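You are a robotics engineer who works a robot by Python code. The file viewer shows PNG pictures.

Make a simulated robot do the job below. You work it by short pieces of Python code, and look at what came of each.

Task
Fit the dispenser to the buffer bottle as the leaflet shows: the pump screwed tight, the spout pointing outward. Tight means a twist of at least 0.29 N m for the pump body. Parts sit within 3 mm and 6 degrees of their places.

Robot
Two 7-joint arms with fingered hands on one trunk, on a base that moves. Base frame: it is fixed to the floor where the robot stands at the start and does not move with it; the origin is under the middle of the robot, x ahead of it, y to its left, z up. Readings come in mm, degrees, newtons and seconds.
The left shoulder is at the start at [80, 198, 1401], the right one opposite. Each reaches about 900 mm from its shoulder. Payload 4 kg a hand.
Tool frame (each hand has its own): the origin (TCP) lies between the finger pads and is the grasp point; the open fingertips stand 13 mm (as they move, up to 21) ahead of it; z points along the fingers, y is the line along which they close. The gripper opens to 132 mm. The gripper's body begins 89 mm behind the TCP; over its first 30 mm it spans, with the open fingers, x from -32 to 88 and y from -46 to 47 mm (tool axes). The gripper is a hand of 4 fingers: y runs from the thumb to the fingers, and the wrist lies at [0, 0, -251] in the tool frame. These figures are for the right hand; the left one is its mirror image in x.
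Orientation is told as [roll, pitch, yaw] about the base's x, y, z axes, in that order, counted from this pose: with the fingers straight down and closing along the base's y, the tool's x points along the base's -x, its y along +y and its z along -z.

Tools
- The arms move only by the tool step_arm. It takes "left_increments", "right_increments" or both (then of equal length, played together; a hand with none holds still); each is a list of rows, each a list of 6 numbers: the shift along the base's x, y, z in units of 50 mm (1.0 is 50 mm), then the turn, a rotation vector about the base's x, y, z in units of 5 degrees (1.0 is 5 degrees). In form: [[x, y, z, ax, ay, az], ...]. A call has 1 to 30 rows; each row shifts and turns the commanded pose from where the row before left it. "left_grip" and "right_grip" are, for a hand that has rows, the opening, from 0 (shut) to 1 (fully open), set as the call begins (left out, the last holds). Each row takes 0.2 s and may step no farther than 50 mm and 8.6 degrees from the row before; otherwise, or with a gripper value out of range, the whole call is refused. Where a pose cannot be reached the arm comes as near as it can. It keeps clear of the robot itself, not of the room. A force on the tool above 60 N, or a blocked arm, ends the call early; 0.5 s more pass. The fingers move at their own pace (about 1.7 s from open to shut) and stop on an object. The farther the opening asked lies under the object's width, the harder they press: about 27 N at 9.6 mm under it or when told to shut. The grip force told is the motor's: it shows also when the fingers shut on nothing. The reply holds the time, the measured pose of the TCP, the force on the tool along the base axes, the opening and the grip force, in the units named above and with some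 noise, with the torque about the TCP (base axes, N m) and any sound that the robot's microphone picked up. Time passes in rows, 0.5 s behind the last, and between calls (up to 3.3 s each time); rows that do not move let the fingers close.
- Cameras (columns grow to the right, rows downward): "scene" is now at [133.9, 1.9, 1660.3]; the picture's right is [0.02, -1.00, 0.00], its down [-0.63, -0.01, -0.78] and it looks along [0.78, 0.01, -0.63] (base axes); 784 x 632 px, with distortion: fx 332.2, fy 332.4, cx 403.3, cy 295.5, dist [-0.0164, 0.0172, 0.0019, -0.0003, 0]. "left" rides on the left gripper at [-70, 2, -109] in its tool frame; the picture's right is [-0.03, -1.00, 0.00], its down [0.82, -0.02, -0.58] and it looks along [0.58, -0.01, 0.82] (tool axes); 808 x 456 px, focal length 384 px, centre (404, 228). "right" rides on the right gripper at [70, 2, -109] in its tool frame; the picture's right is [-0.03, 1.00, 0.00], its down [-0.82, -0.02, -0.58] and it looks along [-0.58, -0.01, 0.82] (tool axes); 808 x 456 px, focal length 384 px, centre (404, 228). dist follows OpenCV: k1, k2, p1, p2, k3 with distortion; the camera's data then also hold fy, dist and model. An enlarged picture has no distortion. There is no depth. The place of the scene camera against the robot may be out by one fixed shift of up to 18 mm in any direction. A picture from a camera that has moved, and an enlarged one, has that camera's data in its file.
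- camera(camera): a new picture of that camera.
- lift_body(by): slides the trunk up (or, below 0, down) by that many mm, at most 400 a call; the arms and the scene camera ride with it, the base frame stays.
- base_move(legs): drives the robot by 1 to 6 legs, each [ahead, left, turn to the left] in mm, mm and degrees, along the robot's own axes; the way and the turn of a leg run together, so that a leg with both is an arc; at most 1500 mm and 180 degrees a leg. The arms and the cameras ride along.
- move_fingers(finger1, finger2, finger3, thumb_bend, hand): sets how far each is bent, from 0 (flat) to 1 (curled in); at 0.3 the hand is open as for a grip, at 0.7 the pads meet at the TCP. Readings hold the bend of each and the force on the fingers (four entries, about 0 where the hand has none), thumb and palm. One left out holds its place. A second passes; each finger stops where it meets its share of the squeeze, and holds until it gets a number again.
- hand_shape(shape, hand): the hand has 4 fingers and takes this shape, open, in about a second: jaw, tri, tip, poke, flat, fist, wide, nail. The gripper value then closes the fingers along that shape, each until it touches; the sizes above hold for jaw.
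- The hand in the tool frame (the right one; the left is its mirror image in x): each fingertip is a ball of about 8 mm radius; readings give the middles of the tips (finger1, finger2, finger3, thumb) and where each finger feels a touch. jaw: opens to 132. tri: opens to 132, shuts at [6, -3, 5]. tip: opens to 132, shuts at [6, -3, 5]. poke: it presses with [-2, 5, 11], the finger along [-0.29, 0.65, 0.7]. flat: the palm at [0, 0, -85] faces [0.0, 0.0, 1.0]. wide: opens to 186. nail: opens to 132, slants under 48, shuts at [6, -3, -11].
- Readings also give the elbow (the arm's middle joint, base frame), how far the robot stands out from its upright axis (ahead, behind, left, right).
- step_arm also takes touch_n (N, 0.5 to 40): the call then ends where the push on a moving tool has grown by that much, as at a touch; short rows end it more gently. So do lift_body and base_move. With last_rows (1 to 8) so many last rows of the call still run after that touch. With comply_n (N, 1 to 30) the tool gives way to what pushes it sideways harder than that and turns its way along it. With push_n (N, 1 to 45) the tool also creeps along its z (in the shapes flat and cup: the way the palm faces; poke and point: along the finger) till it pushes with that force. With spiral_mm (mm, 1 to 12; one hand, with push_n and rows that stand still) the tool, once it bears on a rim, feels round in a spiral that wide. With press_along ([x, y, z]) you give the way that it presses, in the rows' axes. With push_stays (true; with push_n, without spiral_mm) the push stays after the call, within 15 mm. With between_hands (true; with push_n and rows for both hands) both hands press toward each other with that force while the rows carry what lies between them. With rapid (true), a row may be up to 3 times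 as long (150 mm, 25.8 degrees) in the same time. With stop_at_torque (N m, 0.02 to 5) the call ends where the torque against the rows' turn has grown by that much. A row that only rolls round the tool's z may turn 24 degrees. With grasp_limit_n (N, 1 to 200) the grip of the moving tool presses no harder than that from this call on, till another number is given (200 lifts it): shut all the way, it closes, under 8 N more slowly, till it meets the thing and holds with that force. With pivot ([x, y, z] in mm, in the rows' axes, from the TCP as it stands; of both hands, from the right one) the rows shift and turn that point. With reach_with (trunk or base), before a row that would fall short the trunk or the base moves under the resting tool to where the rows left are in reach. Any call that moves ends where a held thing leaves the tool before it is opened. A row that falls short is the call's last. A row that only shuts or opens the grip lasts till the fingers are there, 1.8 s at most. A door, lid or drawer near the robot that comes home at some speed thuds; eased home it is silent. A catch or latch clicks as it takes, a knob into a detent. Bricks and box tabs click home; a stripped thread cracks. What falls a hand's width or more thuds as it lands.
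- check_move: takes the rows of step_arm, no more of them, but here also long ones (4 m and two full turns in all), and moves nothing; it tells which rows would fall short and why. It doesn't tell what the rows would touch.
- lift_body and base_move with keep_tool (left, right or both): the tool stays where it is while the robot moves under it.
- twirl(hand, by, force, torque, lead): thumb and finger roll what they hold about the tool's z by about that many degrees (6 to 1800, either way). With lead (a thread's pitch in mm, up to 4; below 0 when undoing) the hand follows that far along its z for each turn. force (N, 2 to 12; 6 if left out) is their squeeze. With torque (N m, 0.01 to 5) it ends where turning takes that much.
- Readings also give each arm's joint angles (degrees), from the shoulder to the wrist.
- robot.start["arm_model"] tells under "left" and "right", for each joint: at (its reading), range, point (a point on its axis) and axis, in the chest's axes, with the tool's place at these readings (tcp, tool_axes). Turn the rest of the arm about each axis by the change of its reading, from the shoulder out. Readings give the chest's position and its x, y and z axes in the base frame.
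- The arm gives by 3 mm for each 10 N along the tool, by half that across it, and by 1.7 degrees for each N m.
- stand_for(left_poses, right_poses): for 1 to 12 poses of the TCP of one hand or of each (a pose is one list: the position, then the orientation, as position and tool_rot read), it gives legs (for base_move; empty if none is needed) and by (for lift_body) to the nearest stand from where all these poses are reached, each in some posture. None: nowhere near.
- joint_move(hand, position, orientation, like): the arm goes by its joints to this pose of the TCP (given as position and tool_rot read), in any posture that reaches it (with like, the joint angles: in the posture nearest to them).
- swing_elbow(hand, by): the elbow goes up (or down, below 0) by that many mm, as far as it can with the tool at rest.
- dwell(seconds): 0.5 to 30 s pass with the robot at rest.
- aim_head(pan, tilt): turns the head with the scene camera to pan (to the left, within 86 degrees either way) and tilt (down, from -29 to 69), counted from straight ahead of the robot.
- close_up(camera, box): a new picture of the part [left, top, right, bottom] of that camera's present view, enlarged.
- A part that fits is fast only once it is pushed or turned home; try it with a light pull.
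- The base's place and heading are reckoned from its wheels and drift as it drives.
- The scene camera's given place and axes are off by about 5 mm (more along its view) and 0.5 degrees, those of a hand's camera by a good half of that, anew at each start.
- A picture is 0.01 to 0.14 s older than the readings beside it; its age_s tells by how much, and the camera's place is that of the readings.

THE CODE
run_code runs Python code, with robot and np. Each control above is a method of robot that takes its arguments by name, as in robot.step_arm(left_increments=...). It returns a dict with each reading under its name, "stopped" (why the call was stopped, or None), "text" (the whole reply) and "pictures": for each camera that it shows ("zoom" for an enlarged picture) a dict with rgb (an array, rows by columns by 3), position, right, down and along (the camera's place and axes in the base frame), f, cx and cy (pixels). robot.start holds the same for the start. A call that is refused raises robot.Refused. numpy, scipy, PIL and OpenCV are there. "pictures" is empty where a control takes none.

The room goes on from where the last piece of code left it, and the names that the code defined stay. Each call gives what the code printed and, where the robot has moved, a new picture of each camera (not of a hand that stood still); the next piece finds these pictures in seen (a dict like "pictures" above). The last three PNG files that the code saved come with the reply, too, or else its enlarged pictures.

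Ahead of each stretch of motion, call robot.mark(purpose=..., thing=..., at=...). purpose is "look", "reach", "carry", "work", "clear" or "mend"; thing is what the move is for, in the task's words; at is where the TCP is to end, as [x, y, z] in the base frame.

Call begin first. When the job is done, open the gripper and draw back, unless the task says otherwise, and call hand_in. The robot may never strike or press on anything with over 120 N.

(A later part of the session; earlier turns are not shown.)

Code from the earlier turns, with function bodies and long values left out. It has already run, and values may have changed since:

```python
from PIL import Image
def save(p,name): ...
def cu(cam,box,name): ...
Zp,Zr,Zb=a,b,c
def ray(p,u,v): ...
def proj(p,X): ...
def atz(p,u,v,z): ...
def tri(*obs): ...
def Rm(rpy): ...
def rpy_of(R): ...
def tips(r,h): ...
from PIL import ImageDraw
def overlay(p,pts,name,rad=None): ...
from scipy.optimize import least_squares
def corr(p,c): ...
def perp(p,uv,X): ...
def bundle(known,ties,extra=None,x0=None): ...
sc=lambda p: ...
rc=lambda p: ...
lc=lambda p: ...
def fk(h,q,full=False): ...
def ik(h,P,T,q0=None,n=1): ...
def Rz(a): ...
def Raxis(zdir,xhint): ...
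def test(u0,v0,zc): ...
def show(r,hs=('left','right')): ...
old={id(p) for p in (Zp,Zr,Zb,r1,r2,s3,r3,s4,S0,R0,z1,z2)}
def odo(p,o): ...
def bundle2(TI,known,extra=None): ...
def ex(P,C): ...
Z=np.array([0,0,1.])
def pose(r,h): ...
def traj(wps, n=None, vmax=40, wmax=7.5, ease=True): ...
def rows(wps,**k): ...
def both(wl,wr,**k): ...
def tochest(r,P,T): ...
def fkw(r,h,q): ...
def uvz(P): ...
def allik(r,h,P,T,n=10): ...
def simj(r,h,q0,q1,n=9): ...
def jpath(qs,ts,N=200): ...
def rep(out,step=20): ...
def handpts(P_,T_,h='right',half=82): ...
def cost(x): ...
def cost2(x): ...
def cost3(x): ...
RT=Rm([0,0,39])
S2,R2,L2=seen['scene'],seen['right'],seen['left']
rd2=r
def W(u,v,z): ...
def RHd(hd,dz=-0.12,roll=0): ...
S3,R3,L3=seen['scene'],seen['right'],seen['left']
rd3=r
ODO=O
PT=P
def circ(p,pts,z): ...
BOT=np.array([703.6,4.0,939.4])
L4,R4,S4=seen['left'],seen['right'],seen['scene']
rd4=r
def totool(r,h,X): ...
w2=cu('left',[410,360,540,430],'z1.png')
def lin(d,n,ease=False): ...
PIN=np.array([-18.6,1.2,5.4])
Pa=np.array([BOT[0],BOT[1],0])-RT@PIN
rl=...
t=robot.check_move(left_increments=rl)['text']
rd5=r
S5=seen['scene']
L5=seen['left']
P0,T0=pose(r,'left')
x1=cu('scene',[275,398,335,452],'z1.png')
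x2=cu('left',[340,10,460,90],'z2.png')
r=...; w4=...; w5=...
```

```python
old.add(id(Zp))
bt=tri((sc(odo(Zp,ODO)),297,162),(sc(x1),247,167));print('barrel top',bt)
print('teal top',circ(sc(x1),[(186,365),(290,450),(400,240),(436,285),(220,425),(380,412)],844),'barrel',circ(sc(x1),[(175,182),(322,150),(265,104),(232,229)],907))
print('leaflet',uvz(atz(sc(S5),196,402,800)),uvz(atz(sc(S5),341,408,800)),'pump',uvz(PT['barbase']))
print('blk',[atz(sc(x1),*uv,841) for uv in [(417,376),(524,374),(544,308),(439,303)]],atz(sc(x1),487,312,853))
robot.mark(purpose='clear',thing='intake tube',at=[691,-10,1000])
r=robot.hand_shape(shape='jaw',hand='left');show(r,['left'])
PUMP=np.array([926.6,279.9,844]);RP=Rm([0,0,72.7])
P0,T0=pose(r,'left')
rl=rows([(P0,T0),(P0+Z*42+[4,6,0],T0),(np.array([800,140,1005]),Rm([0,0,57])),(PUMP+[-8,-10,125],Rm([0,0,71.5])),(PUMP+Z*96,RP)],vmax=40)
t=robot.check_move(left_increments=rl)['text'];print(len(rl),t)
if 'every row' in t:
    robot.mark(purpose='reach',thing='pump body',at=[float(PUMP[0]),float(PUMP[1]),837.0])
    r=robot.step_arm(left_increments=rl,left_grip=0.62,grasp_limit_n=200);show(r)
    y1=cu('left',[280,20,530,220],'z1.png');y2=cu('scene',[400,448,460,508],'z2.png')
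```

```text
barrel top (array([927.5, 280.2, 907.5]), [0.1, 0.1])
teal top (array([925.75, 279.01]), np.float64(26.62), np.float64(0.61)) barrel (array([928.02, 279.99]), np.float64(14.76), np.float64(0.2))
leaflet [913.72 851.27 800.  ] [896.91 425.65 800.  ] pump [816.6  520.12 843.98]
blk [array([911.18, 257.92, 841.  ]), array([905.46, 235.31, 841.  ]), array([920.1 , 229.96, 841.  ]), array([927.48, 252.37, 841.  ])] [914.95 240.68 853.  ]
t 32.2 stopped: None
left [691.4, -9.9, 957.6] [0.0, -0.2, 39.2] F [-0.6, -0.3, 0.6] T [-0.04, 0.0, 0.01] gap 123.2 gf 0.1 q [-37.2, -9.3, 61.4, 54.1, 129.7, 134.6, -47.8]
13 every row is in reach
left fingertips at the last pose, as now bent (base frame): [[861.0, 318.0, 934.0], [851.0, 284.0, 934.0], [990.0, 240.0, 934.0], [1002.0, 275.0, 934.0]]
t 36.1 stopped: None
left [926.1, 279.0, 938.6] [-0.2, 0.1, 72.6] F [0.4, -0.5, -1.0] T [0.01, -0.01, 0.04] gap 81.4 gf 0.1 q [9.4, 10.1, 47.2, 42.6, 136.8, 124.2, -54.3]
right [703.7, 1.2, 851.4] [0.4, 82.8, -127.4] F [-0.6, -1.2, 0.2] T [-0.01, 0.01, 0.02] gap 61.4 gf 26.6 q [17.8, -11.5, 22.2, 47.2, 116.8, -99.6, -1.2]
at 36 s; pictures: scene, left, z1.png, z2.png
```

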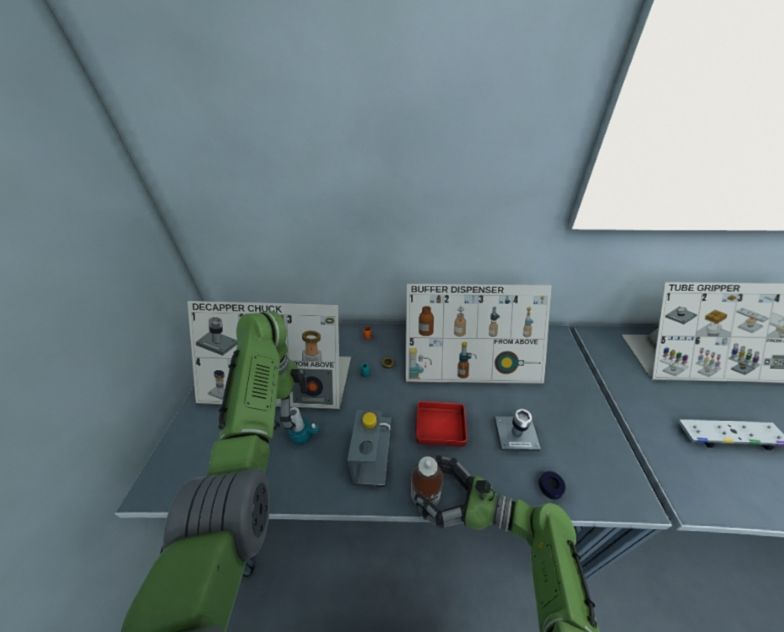

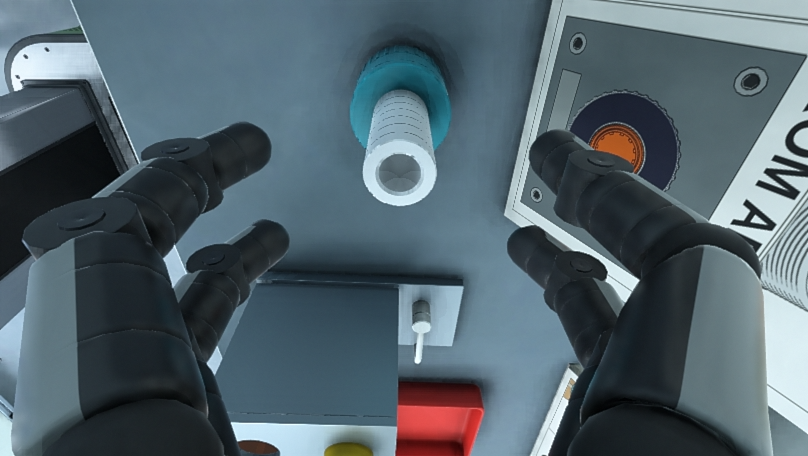

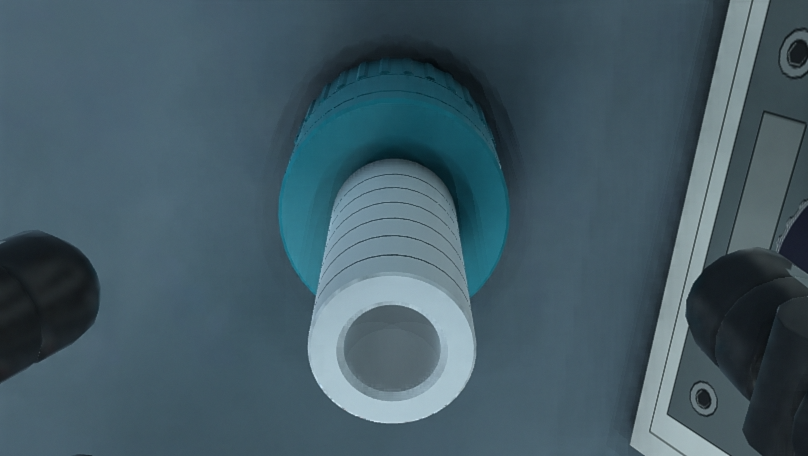

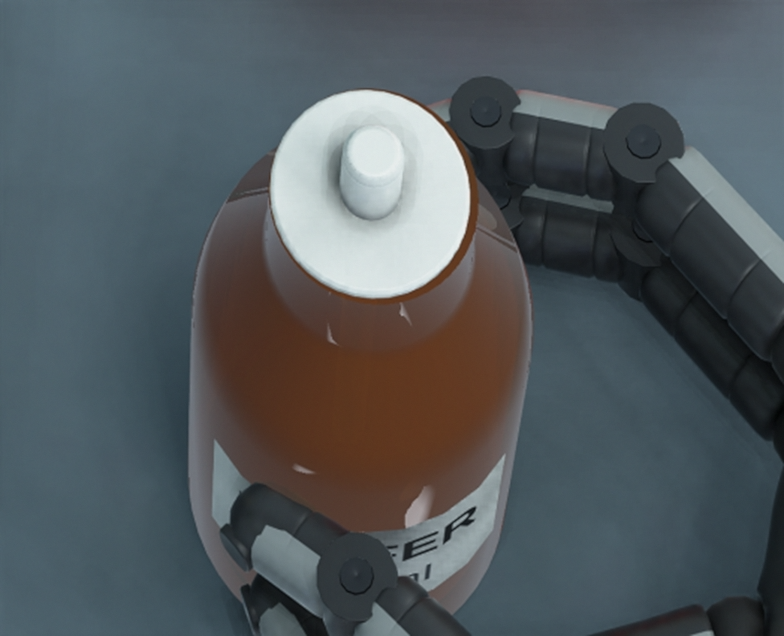

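```python
rd6=r;L6=seen['left'];S6=seen['scene']
y3=cu('left',[380,270,480,375],'z1.png')
print('barrel',tri((sc(odo(Zp,ODO)),297,162),(sc(x1),247,167),(lc(y1),392,349)))
for z in (905,907.5,910): print(z,circ(lc(y1),[(308,348),(476,348),(392,423),(392,273)],z),circ(lc(y1),[(344,347),(440,347),(392,305),(392,391)],z-1.5))
for z in (842,844,846): print(z,circ(lc(y1),[(278,212),(509,212),(394,99),(315,293),(471,296)],z))
print('disc',circ(sc(y2),[(271,188),(471,199),(368,89),(375,298)],941.5),'rim',circ(sc(y2),[(479,200),(385,303),(450,268),(455,130)],939.4))
print('rim tri',tri((sc(y2),376,198),(lc(w2),402.5,252),(lc(x2),411,262)))
```

```text
barrel (array([924.7, 279.1, 910.9]), [0.6, 0.6, 0.5])
905 (array([923.78, 275.09]), np.float64(15.06), np.float64(0.05)) (array([923.71, 274.89]), np.float64(8.7), np.float64(0.02))
907.5 (array([924.16, 276.32]), np.float64(14.8), np.float64(0.05)) (array([924.08, 276.11]), np.float64(8.55), np.float64(0.02))
910 (array([924.54, 277.56]), np.float64(14.53), np.float64(0.05)) (array([924.46, 277.34]), np.float64(8.4), np.float64(0.02))
842 (array([924.3 , 277.37]), np.float64(27.19), np.float64(0.21))
844 (array([924.5 , 278.03]), np.float64(26.93), np.float64(0.2))
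846 (array([924.71, 278.69]), np.float64(26.66), np.float64(0.2))
disc (array([703.16,   5.3 ]), np.float64(19.7), np.float64(0.17)) rim (array([704.46,   5.07]), np.float64(21.18), np.float64(0.3))
rim tri (array([703.4,   3.7, 938.6]), [0.7, 0.4, 0.4])
at 36 s; pictures: z1.png
```

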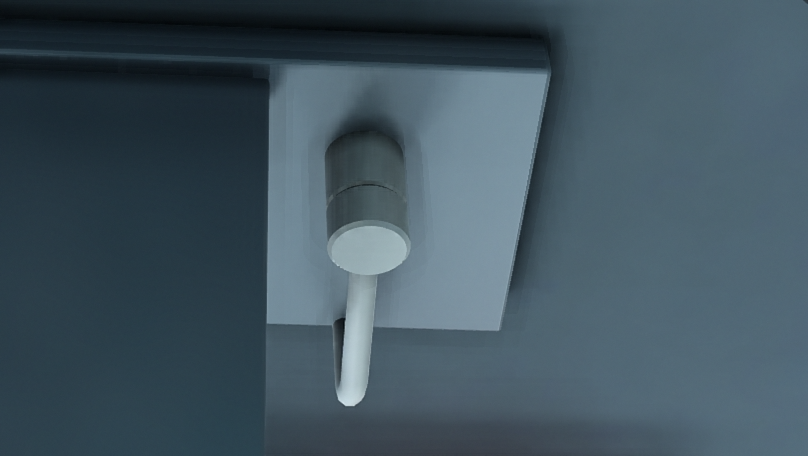

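```python
r=robot.step_arm(left_increments=lin([-1.4,-0.6,-101],6,True),left_grip=0.56);show(r,['left']);print(r['left_finger forces'])
if r['stopped'] is None and max(r['left_finger forces'])<1:
    r=robot.step_arm(left_increments=[[0]*6],left_grip=0.0);show(r,['left']);print(r['left_finger forces'],r['left_fingertips'],r.get('left_touch'))
y4=cu('left',[250,60,560,456],'z1.png')
```

```text
t 37.7 stopped: None
left [924.3, 279.0, 839.7] [-0.1, 0.1, 72.6] F [-0.4, -0.8, -0.2] T [0.01, -0.01, 0.02] gap 73.5 gf 0.0 q [9.5, 16.3, 30.1, 39.7, 147.5, 103.9, -43.6]
[0.1, 0.0, 0.1, 0.0, 0.0, 0.0]
t 39.4 stopped: None
left [923.9, 279.0, 839.7] [-0.1, 0.1, 72.6] F [1.0, 0.3, 0.5] T [-0.01, 0.01, 0.01] gap 37.3 gf 27.0 q [9.5, 16.1, 30.2, 39.8, 147.5, 104.0, -43.6]
[4.7, 3.9, 4.3, 0.0, 4.2, 0.0] [[-17.7, 25.2, 4.8], [18.3, 25.6, 4.2], [18.2, -27.1, 4.7], [-19.1, -25.5, 5.3]] [[-14.8, 20.0, 4.9], [15.2, 21.3, 3.4], [14.9, -21.8, 3.9], [-15.0, -20.8, 3.3]]
at 39 s; pictures: scene, left, z1.png
```

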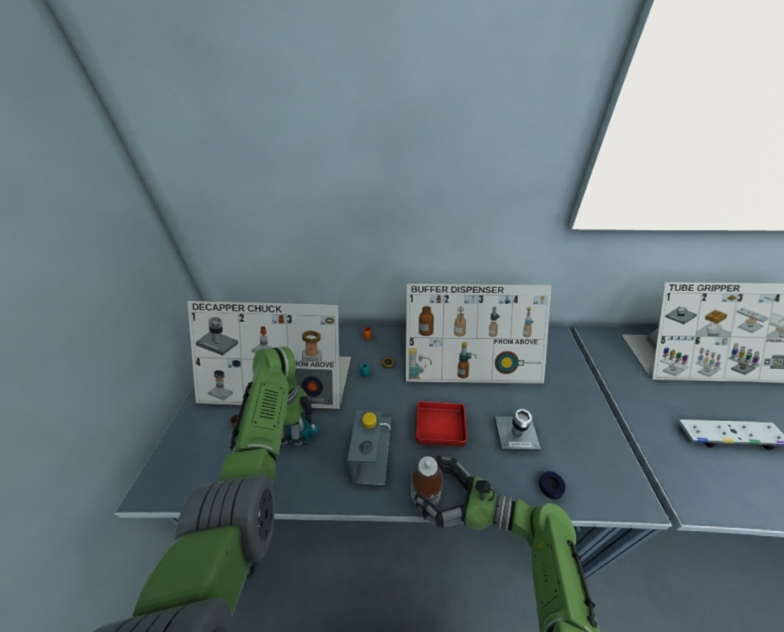

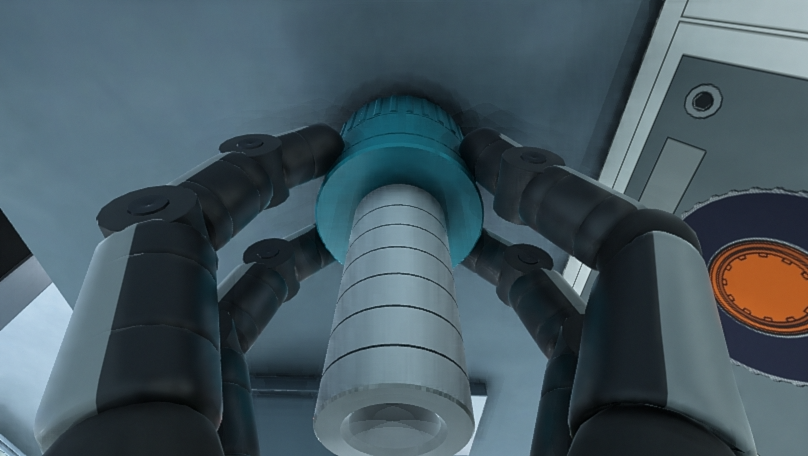

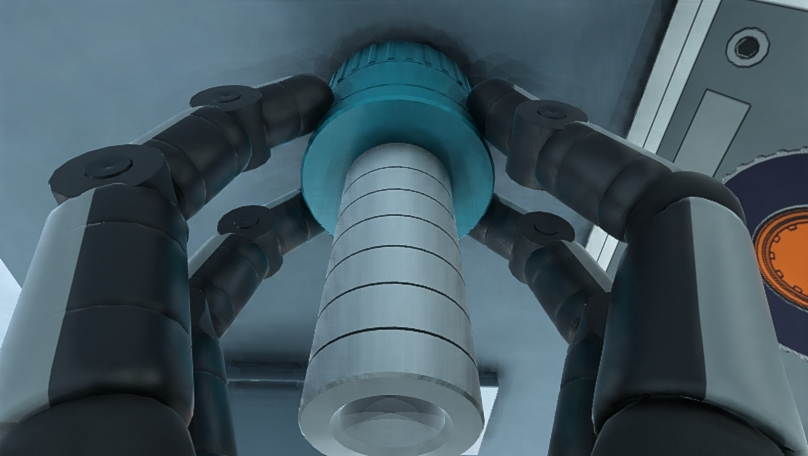

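```python
rd7=r;L7=seen['left']
P0,T0=pose(r,'left');MO=np.array([704.0,3.7,939.2])
Yw=lambda a:Rm([0,0,a])
wp=[(P0,T0),(P0+Z*35,T0),(P0+[-8,-6,110],Yw(100)),(np.array([870,215,1015]),Yw(140)),(np.array([770,85,1040]),Yw(195)),(np.array([MO[0],MO[1],1035]),Yw(240))]
rl=rows(wp,vmax=25,wmax=8.2)
t=robot.check_move(left_increments=rl)['text'];print(len(rl),t)
if 'every row' in t:
    robot.mark(purpose='carry',thing='pump body',at=[float(MO[0]),float(MO[1]),965.0])
    r=robot.step_arm(left_increments=rl);show(r);print(r['left_finger forces'],r['left_fingertips'],r.get('left_touch'))
    print([l for l in r['text'].split('\n') if 'allow' in l])
    a1=cu('left',[290,10,510,170],'z1.png');a2=cu('scene',[392,425,472,505],'z2.png')
```

```text
23 every row is in reach
left fingertips at the last pose, as now bent (base frame): [[717.0, -25.0, 1030.0], [736.0, 6.0, 1030.0], [691.0, 32.0, 1030.0], [673.0, -1.0, 1030.0]]
t 45.3 stopped: None
left [706.3, 5.3, 1034.8] [-0.2, 0.0, -119.9] F [0.3, -0.1, -1.8] T [-0.01, -0.01, -0.03] gap 35.2 gf 27.3 q [-34.4, -10.1, 72.6, 51.6, 116.9, 151.7, 137.1]
right [701.8, -0.3, 852.0] [0.1, 83.1, -127.6] F [0.2, 0.2, 0.7] T [-0.01, 0.01, -0.01] gap 61.5 gf 26.8 q [17.8, -7.7, 14.9, 50.3, 116.8, -99.6, -1.4]
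[26.6, 27.5, 26.4, 0.0, 27.6, 0.0] [[-18.9, 24.5, 4.0], [18.0, 24.7, 3.2], [17.5, -23.7, 4.4], [-19.3, -23.0, 4.0]] [[-15.8, 19.6, 3.4], [15.5, 21.8, 4.1], [15.8, -20.6, 3.7], [-16.1, -19.3, 4.2]]
["left joints allow a turn about the tool's z of: [320.0, -40.0]"]
at 45 s; pictures: scene, left, z1.png, z2.png
```

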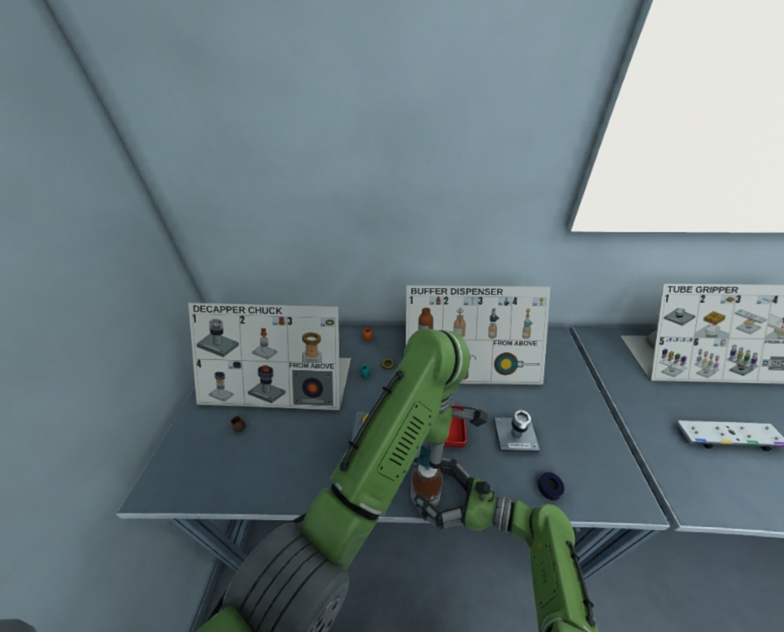

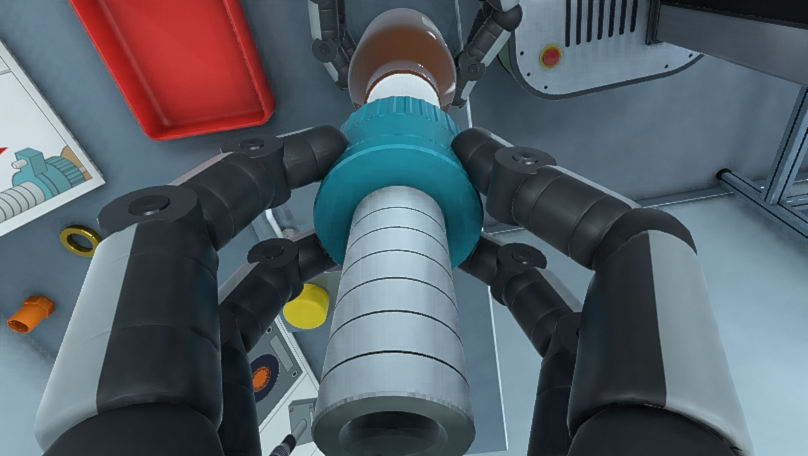

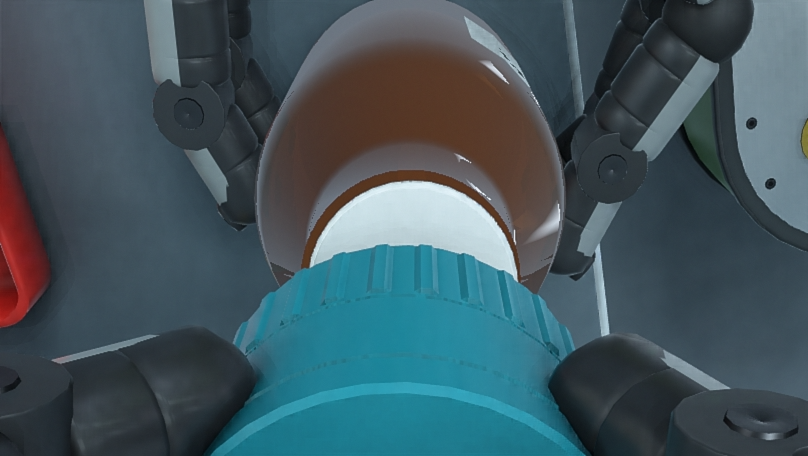

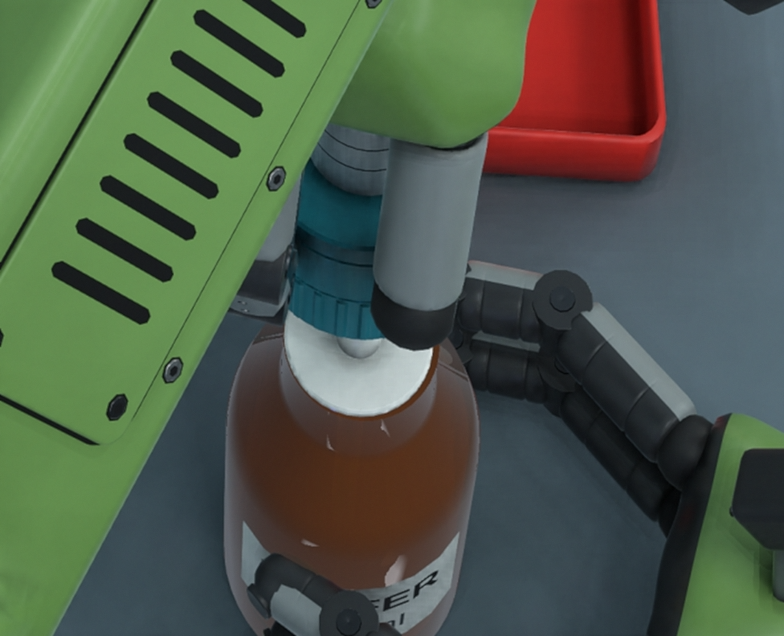

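```python
from scipy.ndimage import map_coordinates,gaussian_filter
rd8=r;L8=seen['left']
a3=cu('left',[335,55,475,135],'z1.png');a4=cu('left',[300,135,500,290],'z2.png');a5=cu('left',[300,340,490,456],'z3.png')
def edgecirc(p,c,R,z,angs,w=2.0,name=None,sign=0):
    img=gaussian_filter(p['rgb'].astype(float),(1,1,0));c=np.array(c[:2],float)
    for it in range(3):
        pts=[];uvs=[]
        for a in np.radians(angs):
            rr=R+np.linspace(-w,w,81);X=np.c_[c[0]+rr*np.cos(a),c[1]+rr*np.sin(a),np.full(81,z)]
            uv=np.array([proj(p,x) for x in X]);val=np.stack([map_coordinates(img[...,k],[uv[:,1],uv[:,0]],order=1) for k in range(3)],1)
            g=np.gradient(val,axis=0);g=np.linalg.norm(g,axis=1) if sign==0 else sign*g.sum(1)
            i=g.argmax();pts.append(X[i,:2]);uvs.append(uv[i])
        pts=np.array(pts)
        s=least_squares(lambda x:np.linalg.norm(pts-x[:2],axis=1)-x[2],[*c,R],loss='soft_l1',f_scale=0.1);c=s.x[:2];R=s.x[2];w=max(w*0.6,0.5)
    if name:
        im=Image.fromarray(p['rgb']).copy();d=ImageDraw.Draw(im)
        for u,v in uvs: d.ellipse([u-2,v-2,u+2,v+2],outline=(255,0,0))
        im.save(name)
    return c.round(2),round(float(R),2),round(float(np.median(np.abs(s.fun))),2)
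P0,T0=pose(r,'left')
print('rim guess',circ(lc(a1),[(411,170),(303,266),(519,262),(345,193),(480,192)],939.2))
print('disc',edgecirc(lc(a3),(703.5,4.5),19.4,941.3,np.arange(170,311,6),w=2.5,name='z1.png',sign=-1))
print('teal',edgecirc(lc(a4),P0,26.6,P0[2]+5.3,np.r_[np.arange(130,185,5),np.arange(300,350,5)],w=2,name='z2.png'))
print('TCP',P0)
```

```text
rim guess (array([699.96,   2.65]), np.float64(20.32), np.float64(0.2))
disc (array([699.89,   1.3 ]), 17.73, 0.15)
teal (array([703.61,   5.5 ]), 27.28, 0.02)
TCP [ 706.3    5.3 1034.8]
at 45 s; pictures: z3.png, z1.png, z2.png
```

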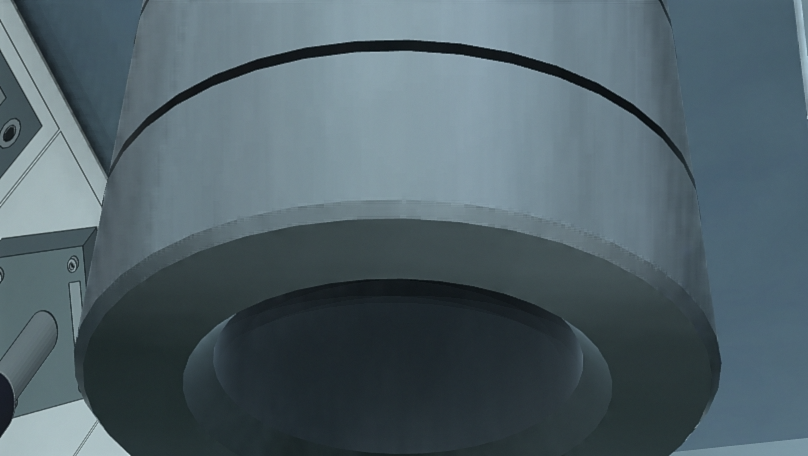

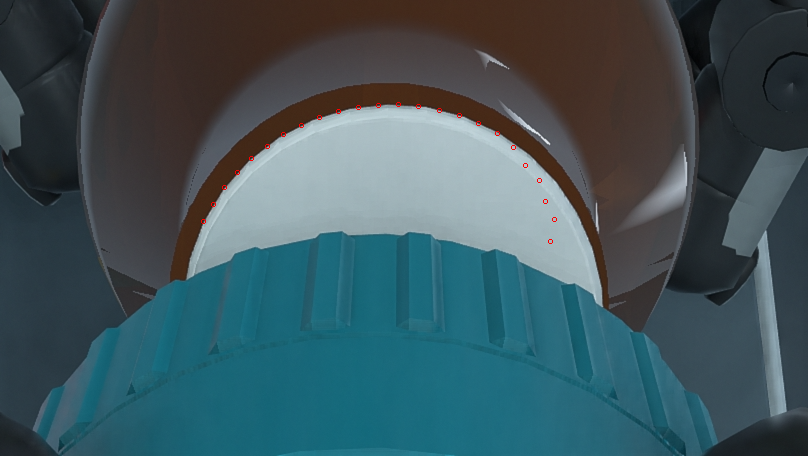

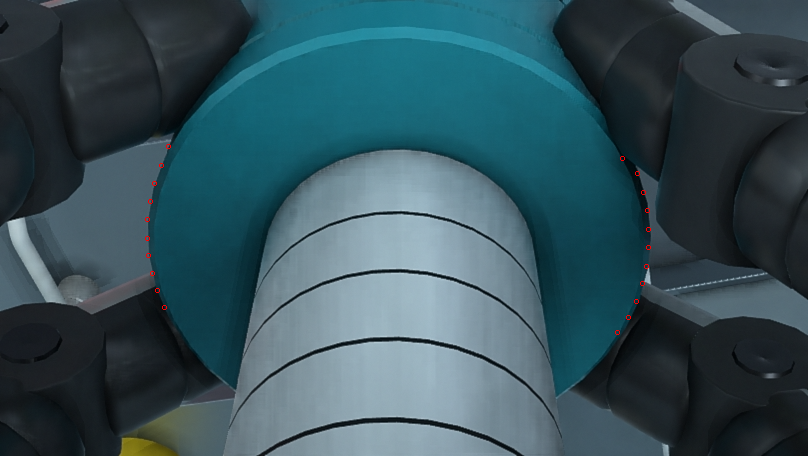

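```python
for p in (L8,a1,a3,a4,a5): print(p['position'],totool(r,'left',p['position']),T0.T@p['along'],T0.T@p['right'])
print('rim',circ(lc(a3),[(388,83),(170,280),(607,302),(260,128),(520,136),(196,205),(585,215)],939.2))
print('disc',edgecirc(lc(a3),(700.3,2.8),19.4,941.3,np.arange(170,311,6),w=1.5,name='z1.png',sign=-1))
for dz in (4,5.3,7): print('teal',dz,circ(lc(a4),[(148,235),(650,240),(398,27),(236,390),(560,394),(210,100),(590,100)],P0[2]+dz))
for dz in (70,72,74): print('bar',dz,circ(lc(a5),[(84,370),(712,370),(398,218),(130,455),(668,455)],P0[2]+dz),circ(lc(a5),[(183,384),(612,384),(398,279)],P0[2]+dz))
print('scene disc',edgecirc(sc(a2),(703.5,4.5),19.4,941.3,np.arange(75,256,6),w=2.5,name='z2.png',sign=-1))
print('scene pump bottom',[circ(sc(a2),[(290,305),(312,328),(345,338),(380,335)],z) for z in (995,)])
```

```text
[ 670.2  -57.3 1144. ] [ -72.26   -0.47 -109.2 ] [ 0.58 -0.02  0.82] [-0.02 -1.   -0.  ]
[ 670.2  -57.3 1144. ] [ -72.26   -0.47 -109.2 ] [ 0.58 -0.02  0.82] [-0.02 -1.   -0.  ]
[ 670.2  -57.3 1144. ] [ -72.26   -0.47 -109.2 ] [ 0.58 -0.02  0.82] [-0.02 -1.   -0.  ]
[ 670.2  -57.3 1144. ] [ -72.26   -0.47 -109.2 ] [ 0.58 -0.02  0.82] [-0.02 -1.   -0.  ]
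[ 670.2  -57.3 1144. ] [ -72.26   -0.47 -109.2 ] [ 0.58 -0.02  0.82] [-0.02 -1.   -0.  ]
rim (array([700.43,   2.82]), np.float64(20.32), np.float64(0.33))
disc (array([700.08,   3.09]), 19.36, 0.02)
teal 4 (array([703.91,   6.38]), np.float64(27.53), np.float64(0.21))
teal 5.3 (array([703.48,   5.6 ]), np.float64(27.18), np.float64(0.2))
teal 7 (array([702.91,   4.59]), np.float64(26.73), np.float64(0.2))
bar 70 (array([707.38,  11.35]), np.float64(15.4), np.float64(0.08)) (array([707.52,  11.47]), np.float64(10.62), np.float64(0.0))
bar 72 (array([705.36,   7.79]), np.float64(14.58), np.float64(0.08)) (array([705.49,   7.9 ]), np.float64(10.05), np.float64(0.0))
bar 74 (array([703.33,   4.23]), np.float64(13.76), np.float64(0.07)) (array([703.45,   4.33]), np.float64(9.48), np.float64(0.0))
scene disc (array([702.73,   4.89]), 19.48, 0.04)
scene pump bottom [(array([698.74,  11.17]), np.float64(18.34), np.float64(0.24))]
at 45 s; pictures: z1.png, z2.png
```

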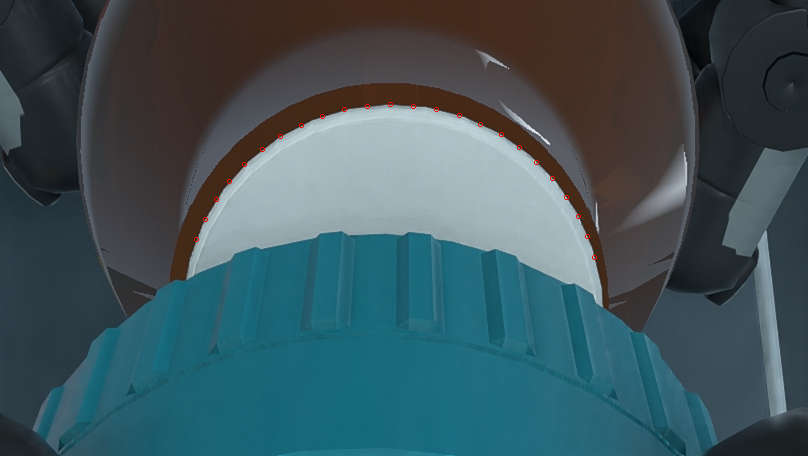

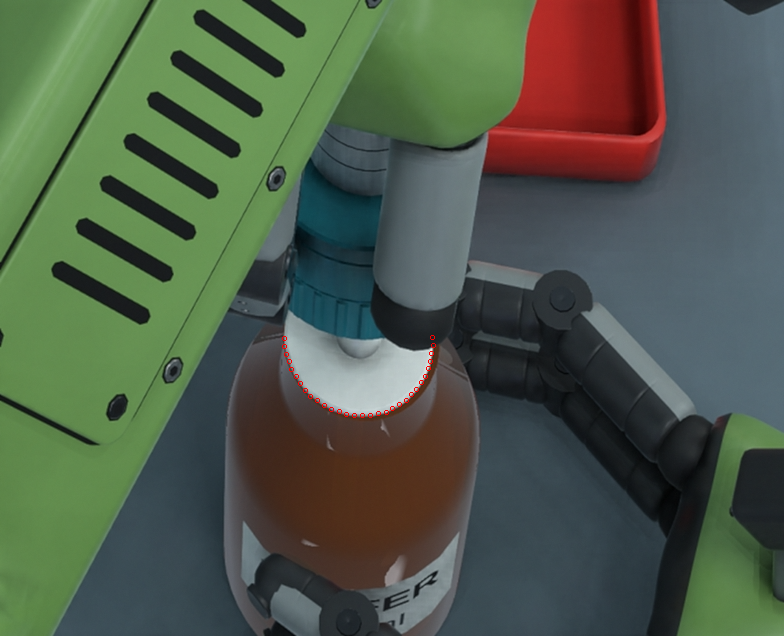

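```python
for rd,L in ((rd2,L2),(rd3,L3),(rd4,L4),(rd5,L5),(rd6,L6),(rd7,L7),(rd8,L8)): print(totool(rd,'left',L['position']))
def tcpcam(p,h='left'):
    M=np.array([p['right'],p['down'],p['along']]).T
    Mt=np.array([[-0.025,-1.0,0.0],[0.815,-0.02,-0.578],[0.577,-0.014,0.817]]).T if h=='left' else np.array([[-0.025,1.0,0.0],[-0.815,-0.02,-0.578],[-0.577,-0.014,0.817]]).T
    T_=M@np.linalg.inv(Mt);return np.array(p['position'])-T_@np.array([-70 if h=='left' else 70,2,-109.])
r=robot.step_arm(left_increments=lin([-1.9,-1.3,-24],2)+lin([0,0,-24],3));show(r,['left'])
if r['stopped'] is None:
    r=robot.step_arm(left_increments=lin([0,0,-32],16),touch_n=4);show(r);print(r['left_finger forces'])
    b1=cu('left',[290,10,510,170],'z1.png');b2=cu('scene',[392,425,472,505],'z2.png');print(tcpcam(b1))
```

```text
[ -70.05    2.26 -109.4 ]
[ -68.7     3.71 -109.51]
[ -69.89    2.84 -108.98]
[ -70.86    2.4  -109.85]
[ -69.67    2.75 -109.53]
[ -69.97    1.99 -108.33]
[ -72.26   -0.47 -109.2 ]
t 46.8 stopped: None
left [701.8, 4.0, 988.0] [-0.3, 0.0, -119.9] F [0.1, -0.5, -1.4] T [-0.02, 0.01, -0.02] gap 35.2 gf 27.3 q [-34.7, -8.4, 61.0, 57.9, 123.5, 143.6, 144.0]
t 49.3 stopped: stopped in row 10 (left hand): the force on the tool changed by as much as was asked; the commanded pose now lies on the row's line, as far along as the tool got
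left [704.0, 2.9, 972.9] [-0.2, 0.0, -119.9] F [-1.3, -0.1, -0.7] T [0.01, -0.01, -0.02] gap 35.4 gf 26.6 q [-34.8, -7.3, 57.3, 59.2, 125.7, 140.6, 146.3]
right [702.0, -0.4, 852.1] [-0.5, 82.9, -128.4] F [1.3, -0.9, 0.1] T [-0.01, 0.02, 0.0] gap 61.4 gf 26.8 q [17.8, -7.7, 15.0, 50.4, 116.8, -99.5, -1.3]
[27.0, 28.1, 27.6, 0.0, 28.9, 0.0]
[701.48   2.59 972.36]
at 49 s; pictures: scene, left, z1.png, z2.png
```

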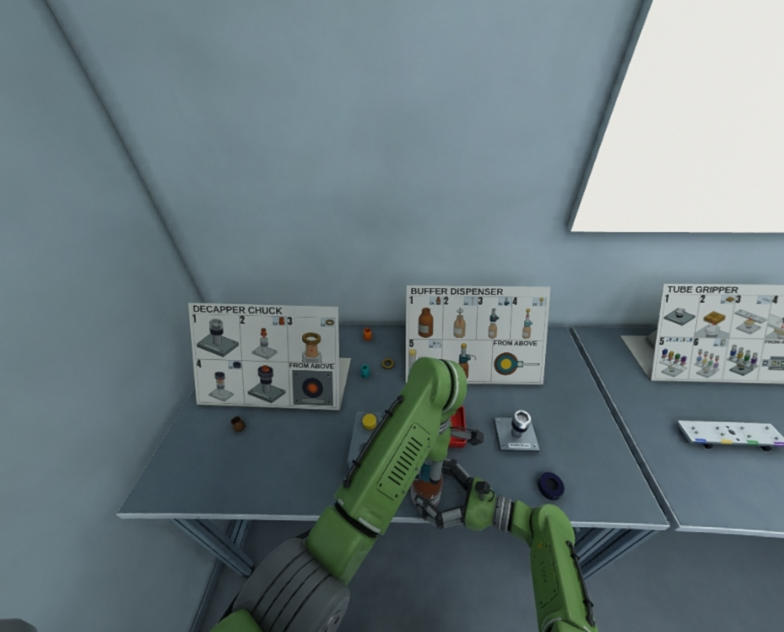

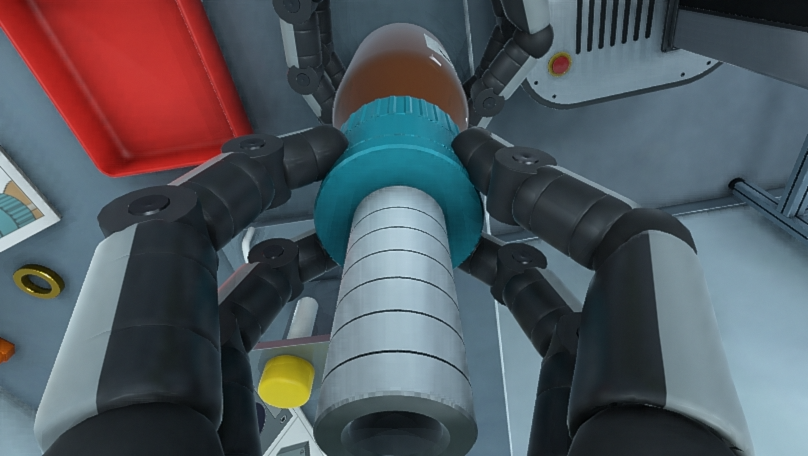

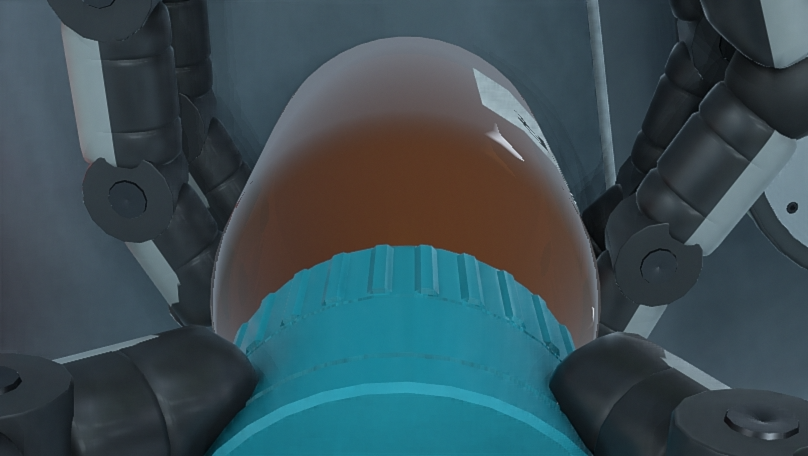

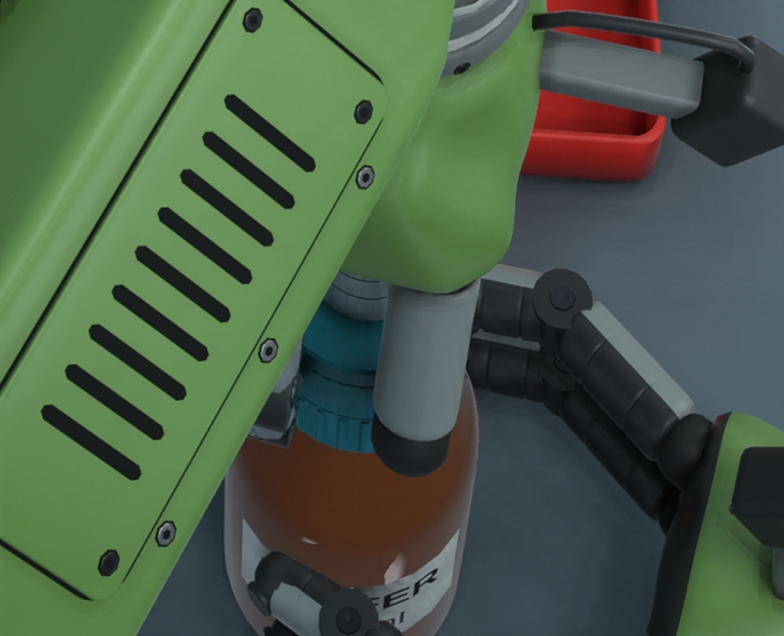

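```python
robot.mark(purpose='work',thing='pump body (screw it onto the bottle)',at=[702.0,2.6,965.0])
def turn(deg,n): return [[0,0,0,0,0,deg/n/5]]*n
r=robot.step_arm(left_increments=[[0]*6]*3+turn(-140,20),push_n=6,stop_at_torque=0.12);show(r);print(r['left_finger forces'])
print([l for l in r['text'].split('\n') if not l.startswith(('left_','right_','chest','head','trunk','robot','stands'))])
b1=cu('left',[290,10,510,170],'z1.png');b2=cu('scene',[392,425,472,505],'z2.png');print(tcpcam(b1))
```

```text
t 54.4 stopped: None
left [703.1, 1.6, 970.6] [0.0, 0.0, 100.2] F [-0.5, 2.6, 5.5] T [0.05, -0.01, 0.09] gap 35.0 gf 27.2 q [-34.8, -13.7, 74.3, 41.9, 134.0, 128.4, 14.9]
right [701.8, -0.8, 852.1] [-0.7, 82.9, -128.7] F [0.5, -2.2, 0.4] T [0.07, 0.0, -0.04] gap 61.4 gf 27.2 q [17.9, -7.6, 14.9, 50.2, 116.9, -99.6, -1.4]
[28.6, 28.3, 28.2, 0.0, 29.4, 0.0]
['clock: 54.4', "left joints allow a turn about the tool's z of: [190.0, -180.0]", 'stops so far: 2']
[703.11   1.14 971.59]
at 54 s; pictures: scene, left, z1.png, z2.png
```

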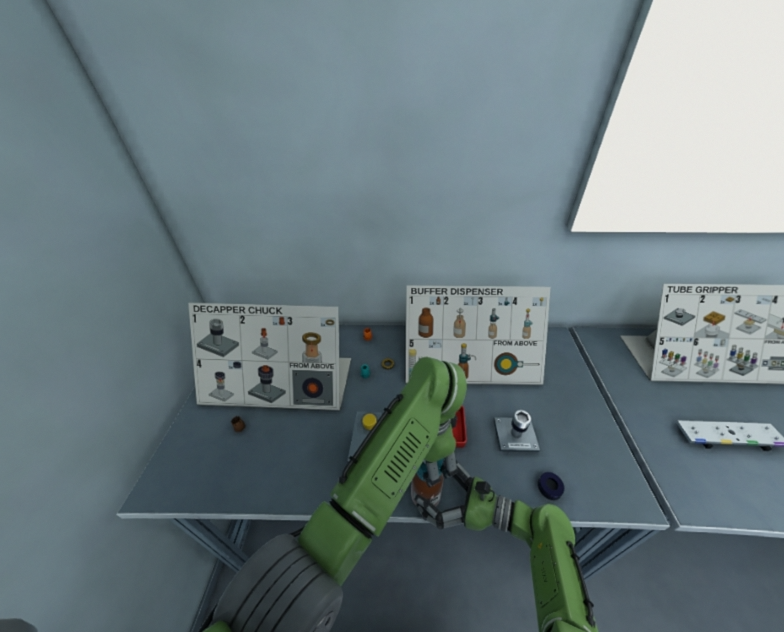

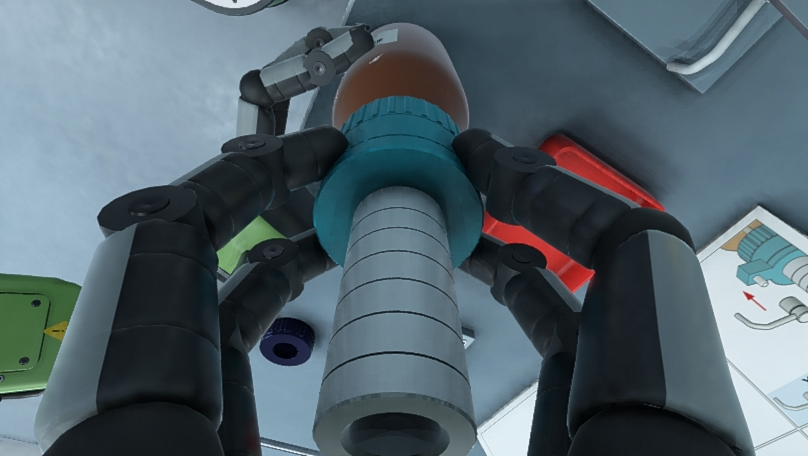

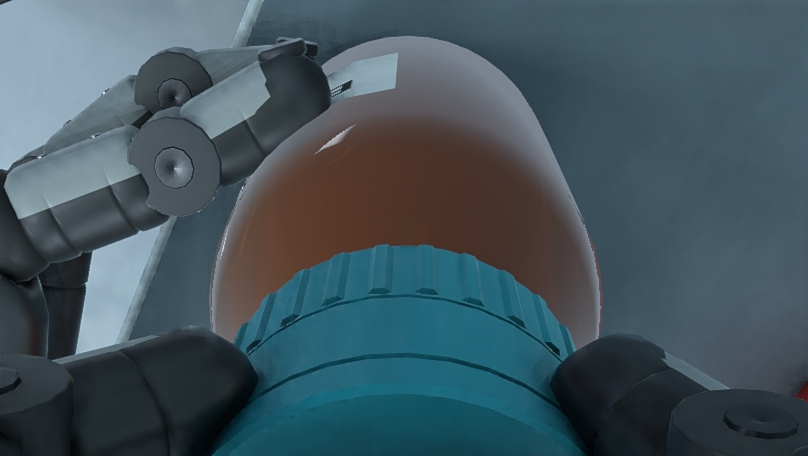

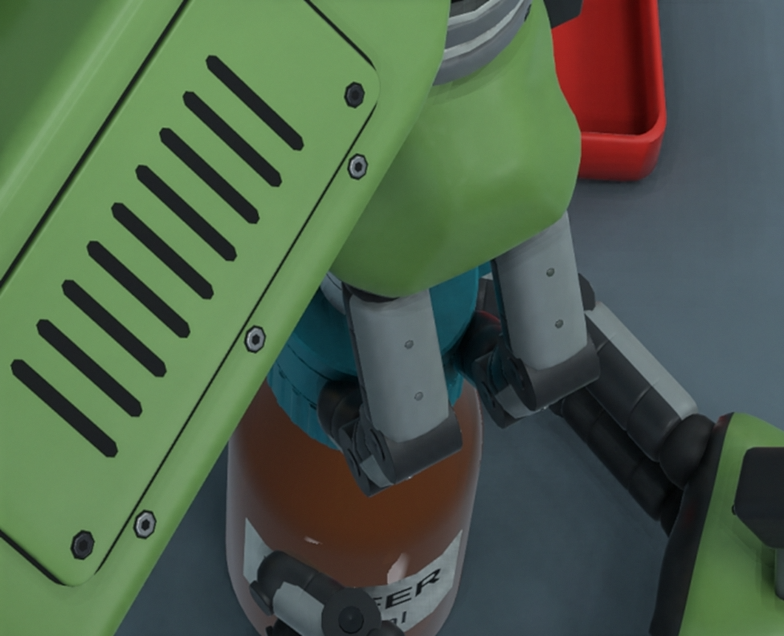

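```python
def extra(r): print([l for l in r['text'].split('\n') if not l.startswith(('left_','right_','chest','head','trunk','robot','stands','clock'))])
r=robot.step_arm(left_increments=turn(-170,24),push_n=6,stop_at_torque=0.12);show(r);print(r['left_finger forces']);extra(r)
b1=cu('left',[290,10,510,170],'z1.png');b2=cu('scene',[392,425,472,505],'z2.png');print(tcpcam(b1))
```

```text
t 59.7 stopped: None
left [702.5, 2.6, 968.1] [-0.2, 0.0, -69.6] F [-1.3, -0.2, 6.1] T [0.03, 0.0, 0.05] gap 35.0 gf 27.4 q [-34.8, -16.6, 91.0, 19.7, 141.8, 115.4, -147.4]
right [701.8, -0.4, 852.0] [0.1, 83.0, -127.7] F [1.1, -0.2, -0.2] T [0.02, 0.07, -0.07] gap 61.4 gf 26.9 q [17.8, -7.6, 14.9, 50.3, 116.8, -99.5, -1.5]
[27.6, 29.3, 29.5, 0.0, 29.5, 0.1]
["left joints allow a turn about the tool's z of: [20.0, -350.0]", 'stops so far: 2']
[702.09   2.08 968.08]
at 60 s; pictures: scene, left, z1.png, z2.png
```

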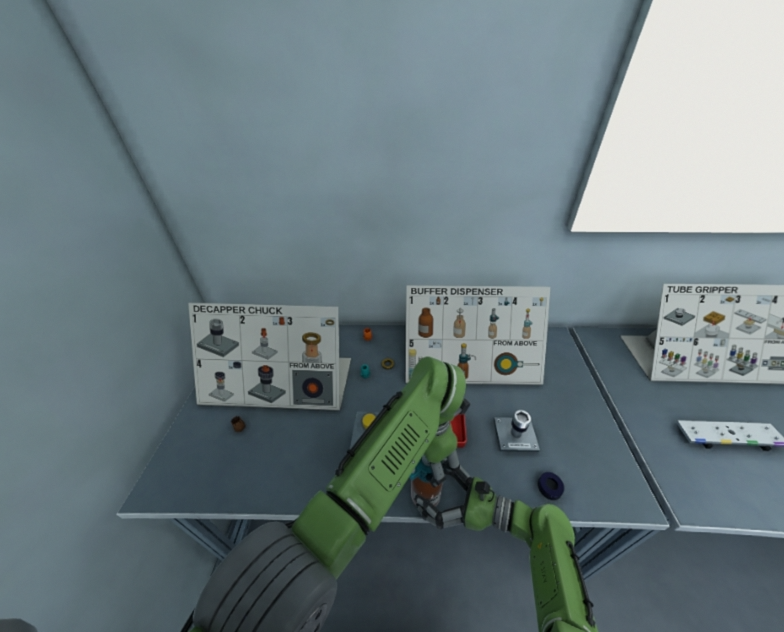

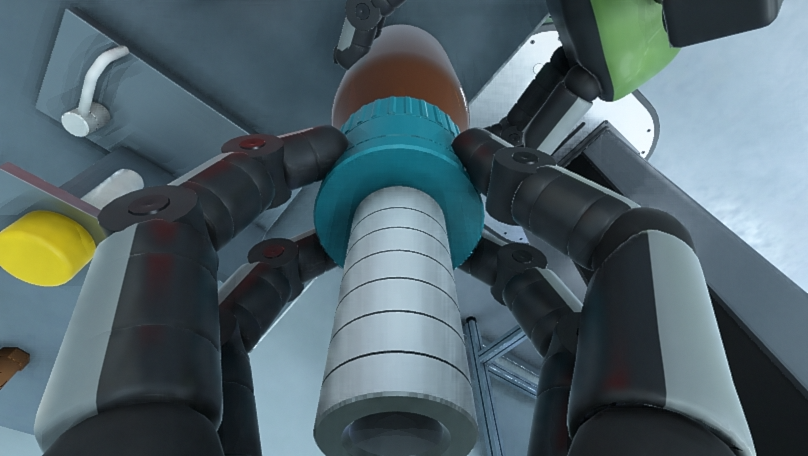

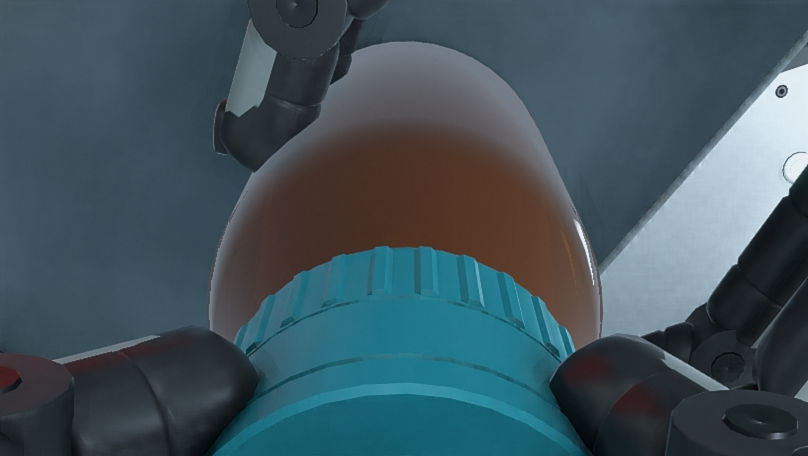

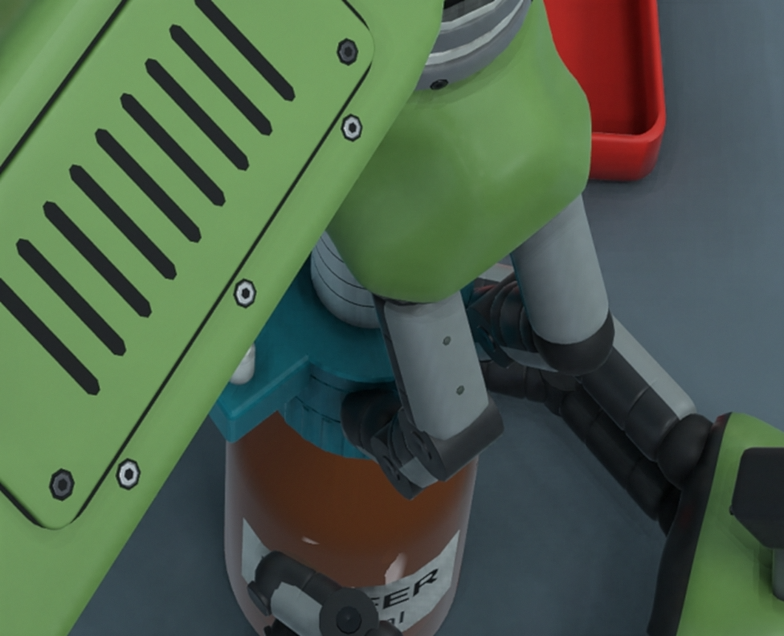

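```python
rd9=r;L9=seen['left']
c1=cu('left',[25,0,215,150],'z1.png');c2=cu('left',[0,150,160,300],'z2.png')
def regrip(deg):
    n=int(np.ceil(abs(deg)/22))
    r=robot.step_arm(left_increments=[[0]*6],left_grip=0.9)
    if r['stopped'] or r['left_finger_gap']<108: show(r);return r
    r=robot.step_arm(left_increments=turn(deg,n))
    if r['stopped']: show(r);return r
    r=robot.step_arm(left_increments=[[0]*6],left_grip=0.0);show(r);print(r['left_finger forces'],r.get('left_touch'))
    return r
r=regrip(180)
if r['stopped'] is None and r['left_finger_gap']<42:
    r=robot.step_arm(left_increments=[[0]*6]*2+turn(-180,28),push_n=5,stop_at_torque=0.13);show(r);print(r['left_finger forces']);extra(r)
    b2=cu('scene',[392,425,472,505],'z3.png');print(tcpcam(robot.camera(camera='left')['pictures']['left']))
```

```text
t 67.7 stopped: None
left [703.7, 1.6, 964.9] [-0.1, -0.2, 110.0] F [0.1, -0.3, 0.2] T [0.04, 0.01, -0.03] gap 35.8 gf 18.9 q [-34.9, -9.2, 61.4, 54.5, 128.9, 135.9, 19.7]
right [702.0, -0.2, 852.1] [0.2, 83.1, -127.6] F [0.5, 1.0, 0.7] T [-0.02, 0.03, 0.02] gap 61.4 gf 27.5 q [17.8, -8.9, 17.6, 48.6, 116.9, -99.5, -1.7]
[14.5, 14.9, 14.5, 0.0, 12.8, 0.0] [[-15.2, 20.6, 4.5], [14.6, 18.5, 4.5], [14.8, -20.0, 5.4], [-16.2, -21.0, 5.4]]
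t 74.2 stopped: None
left [703.0, 2.4, 962.7] [0.0, -0.1, -69.7] F [-1.9, 4.1, 5.8] T [0.07, -0.01, 0.04] gap 36.2 gf 27.0 q [-34.8, -15.8, 82.6, 30.8, 138.9, 120.4, -150.1]
right [702.8, 0.9, 851.9] [-1.4, 82.9, -129.4] F [2.3, -3.5, 0.5] T [0.08, 0.06, -0.04] gap 61.1 gf 26.7 q [17.9, -8.7, 17.5, 48.4, 116.9, -99.6, -1.5]
[26.1, 28.1, 27.4, 0.0, 25.2, 0.1]
["left joints allow a turn about the tool's z of: [20.0, -350.0]", 'stops so far: 2']
[701.94   2.98 962.11]
at 74 s; pictures: scene, left, z1.png, z2.png, z3.png
```

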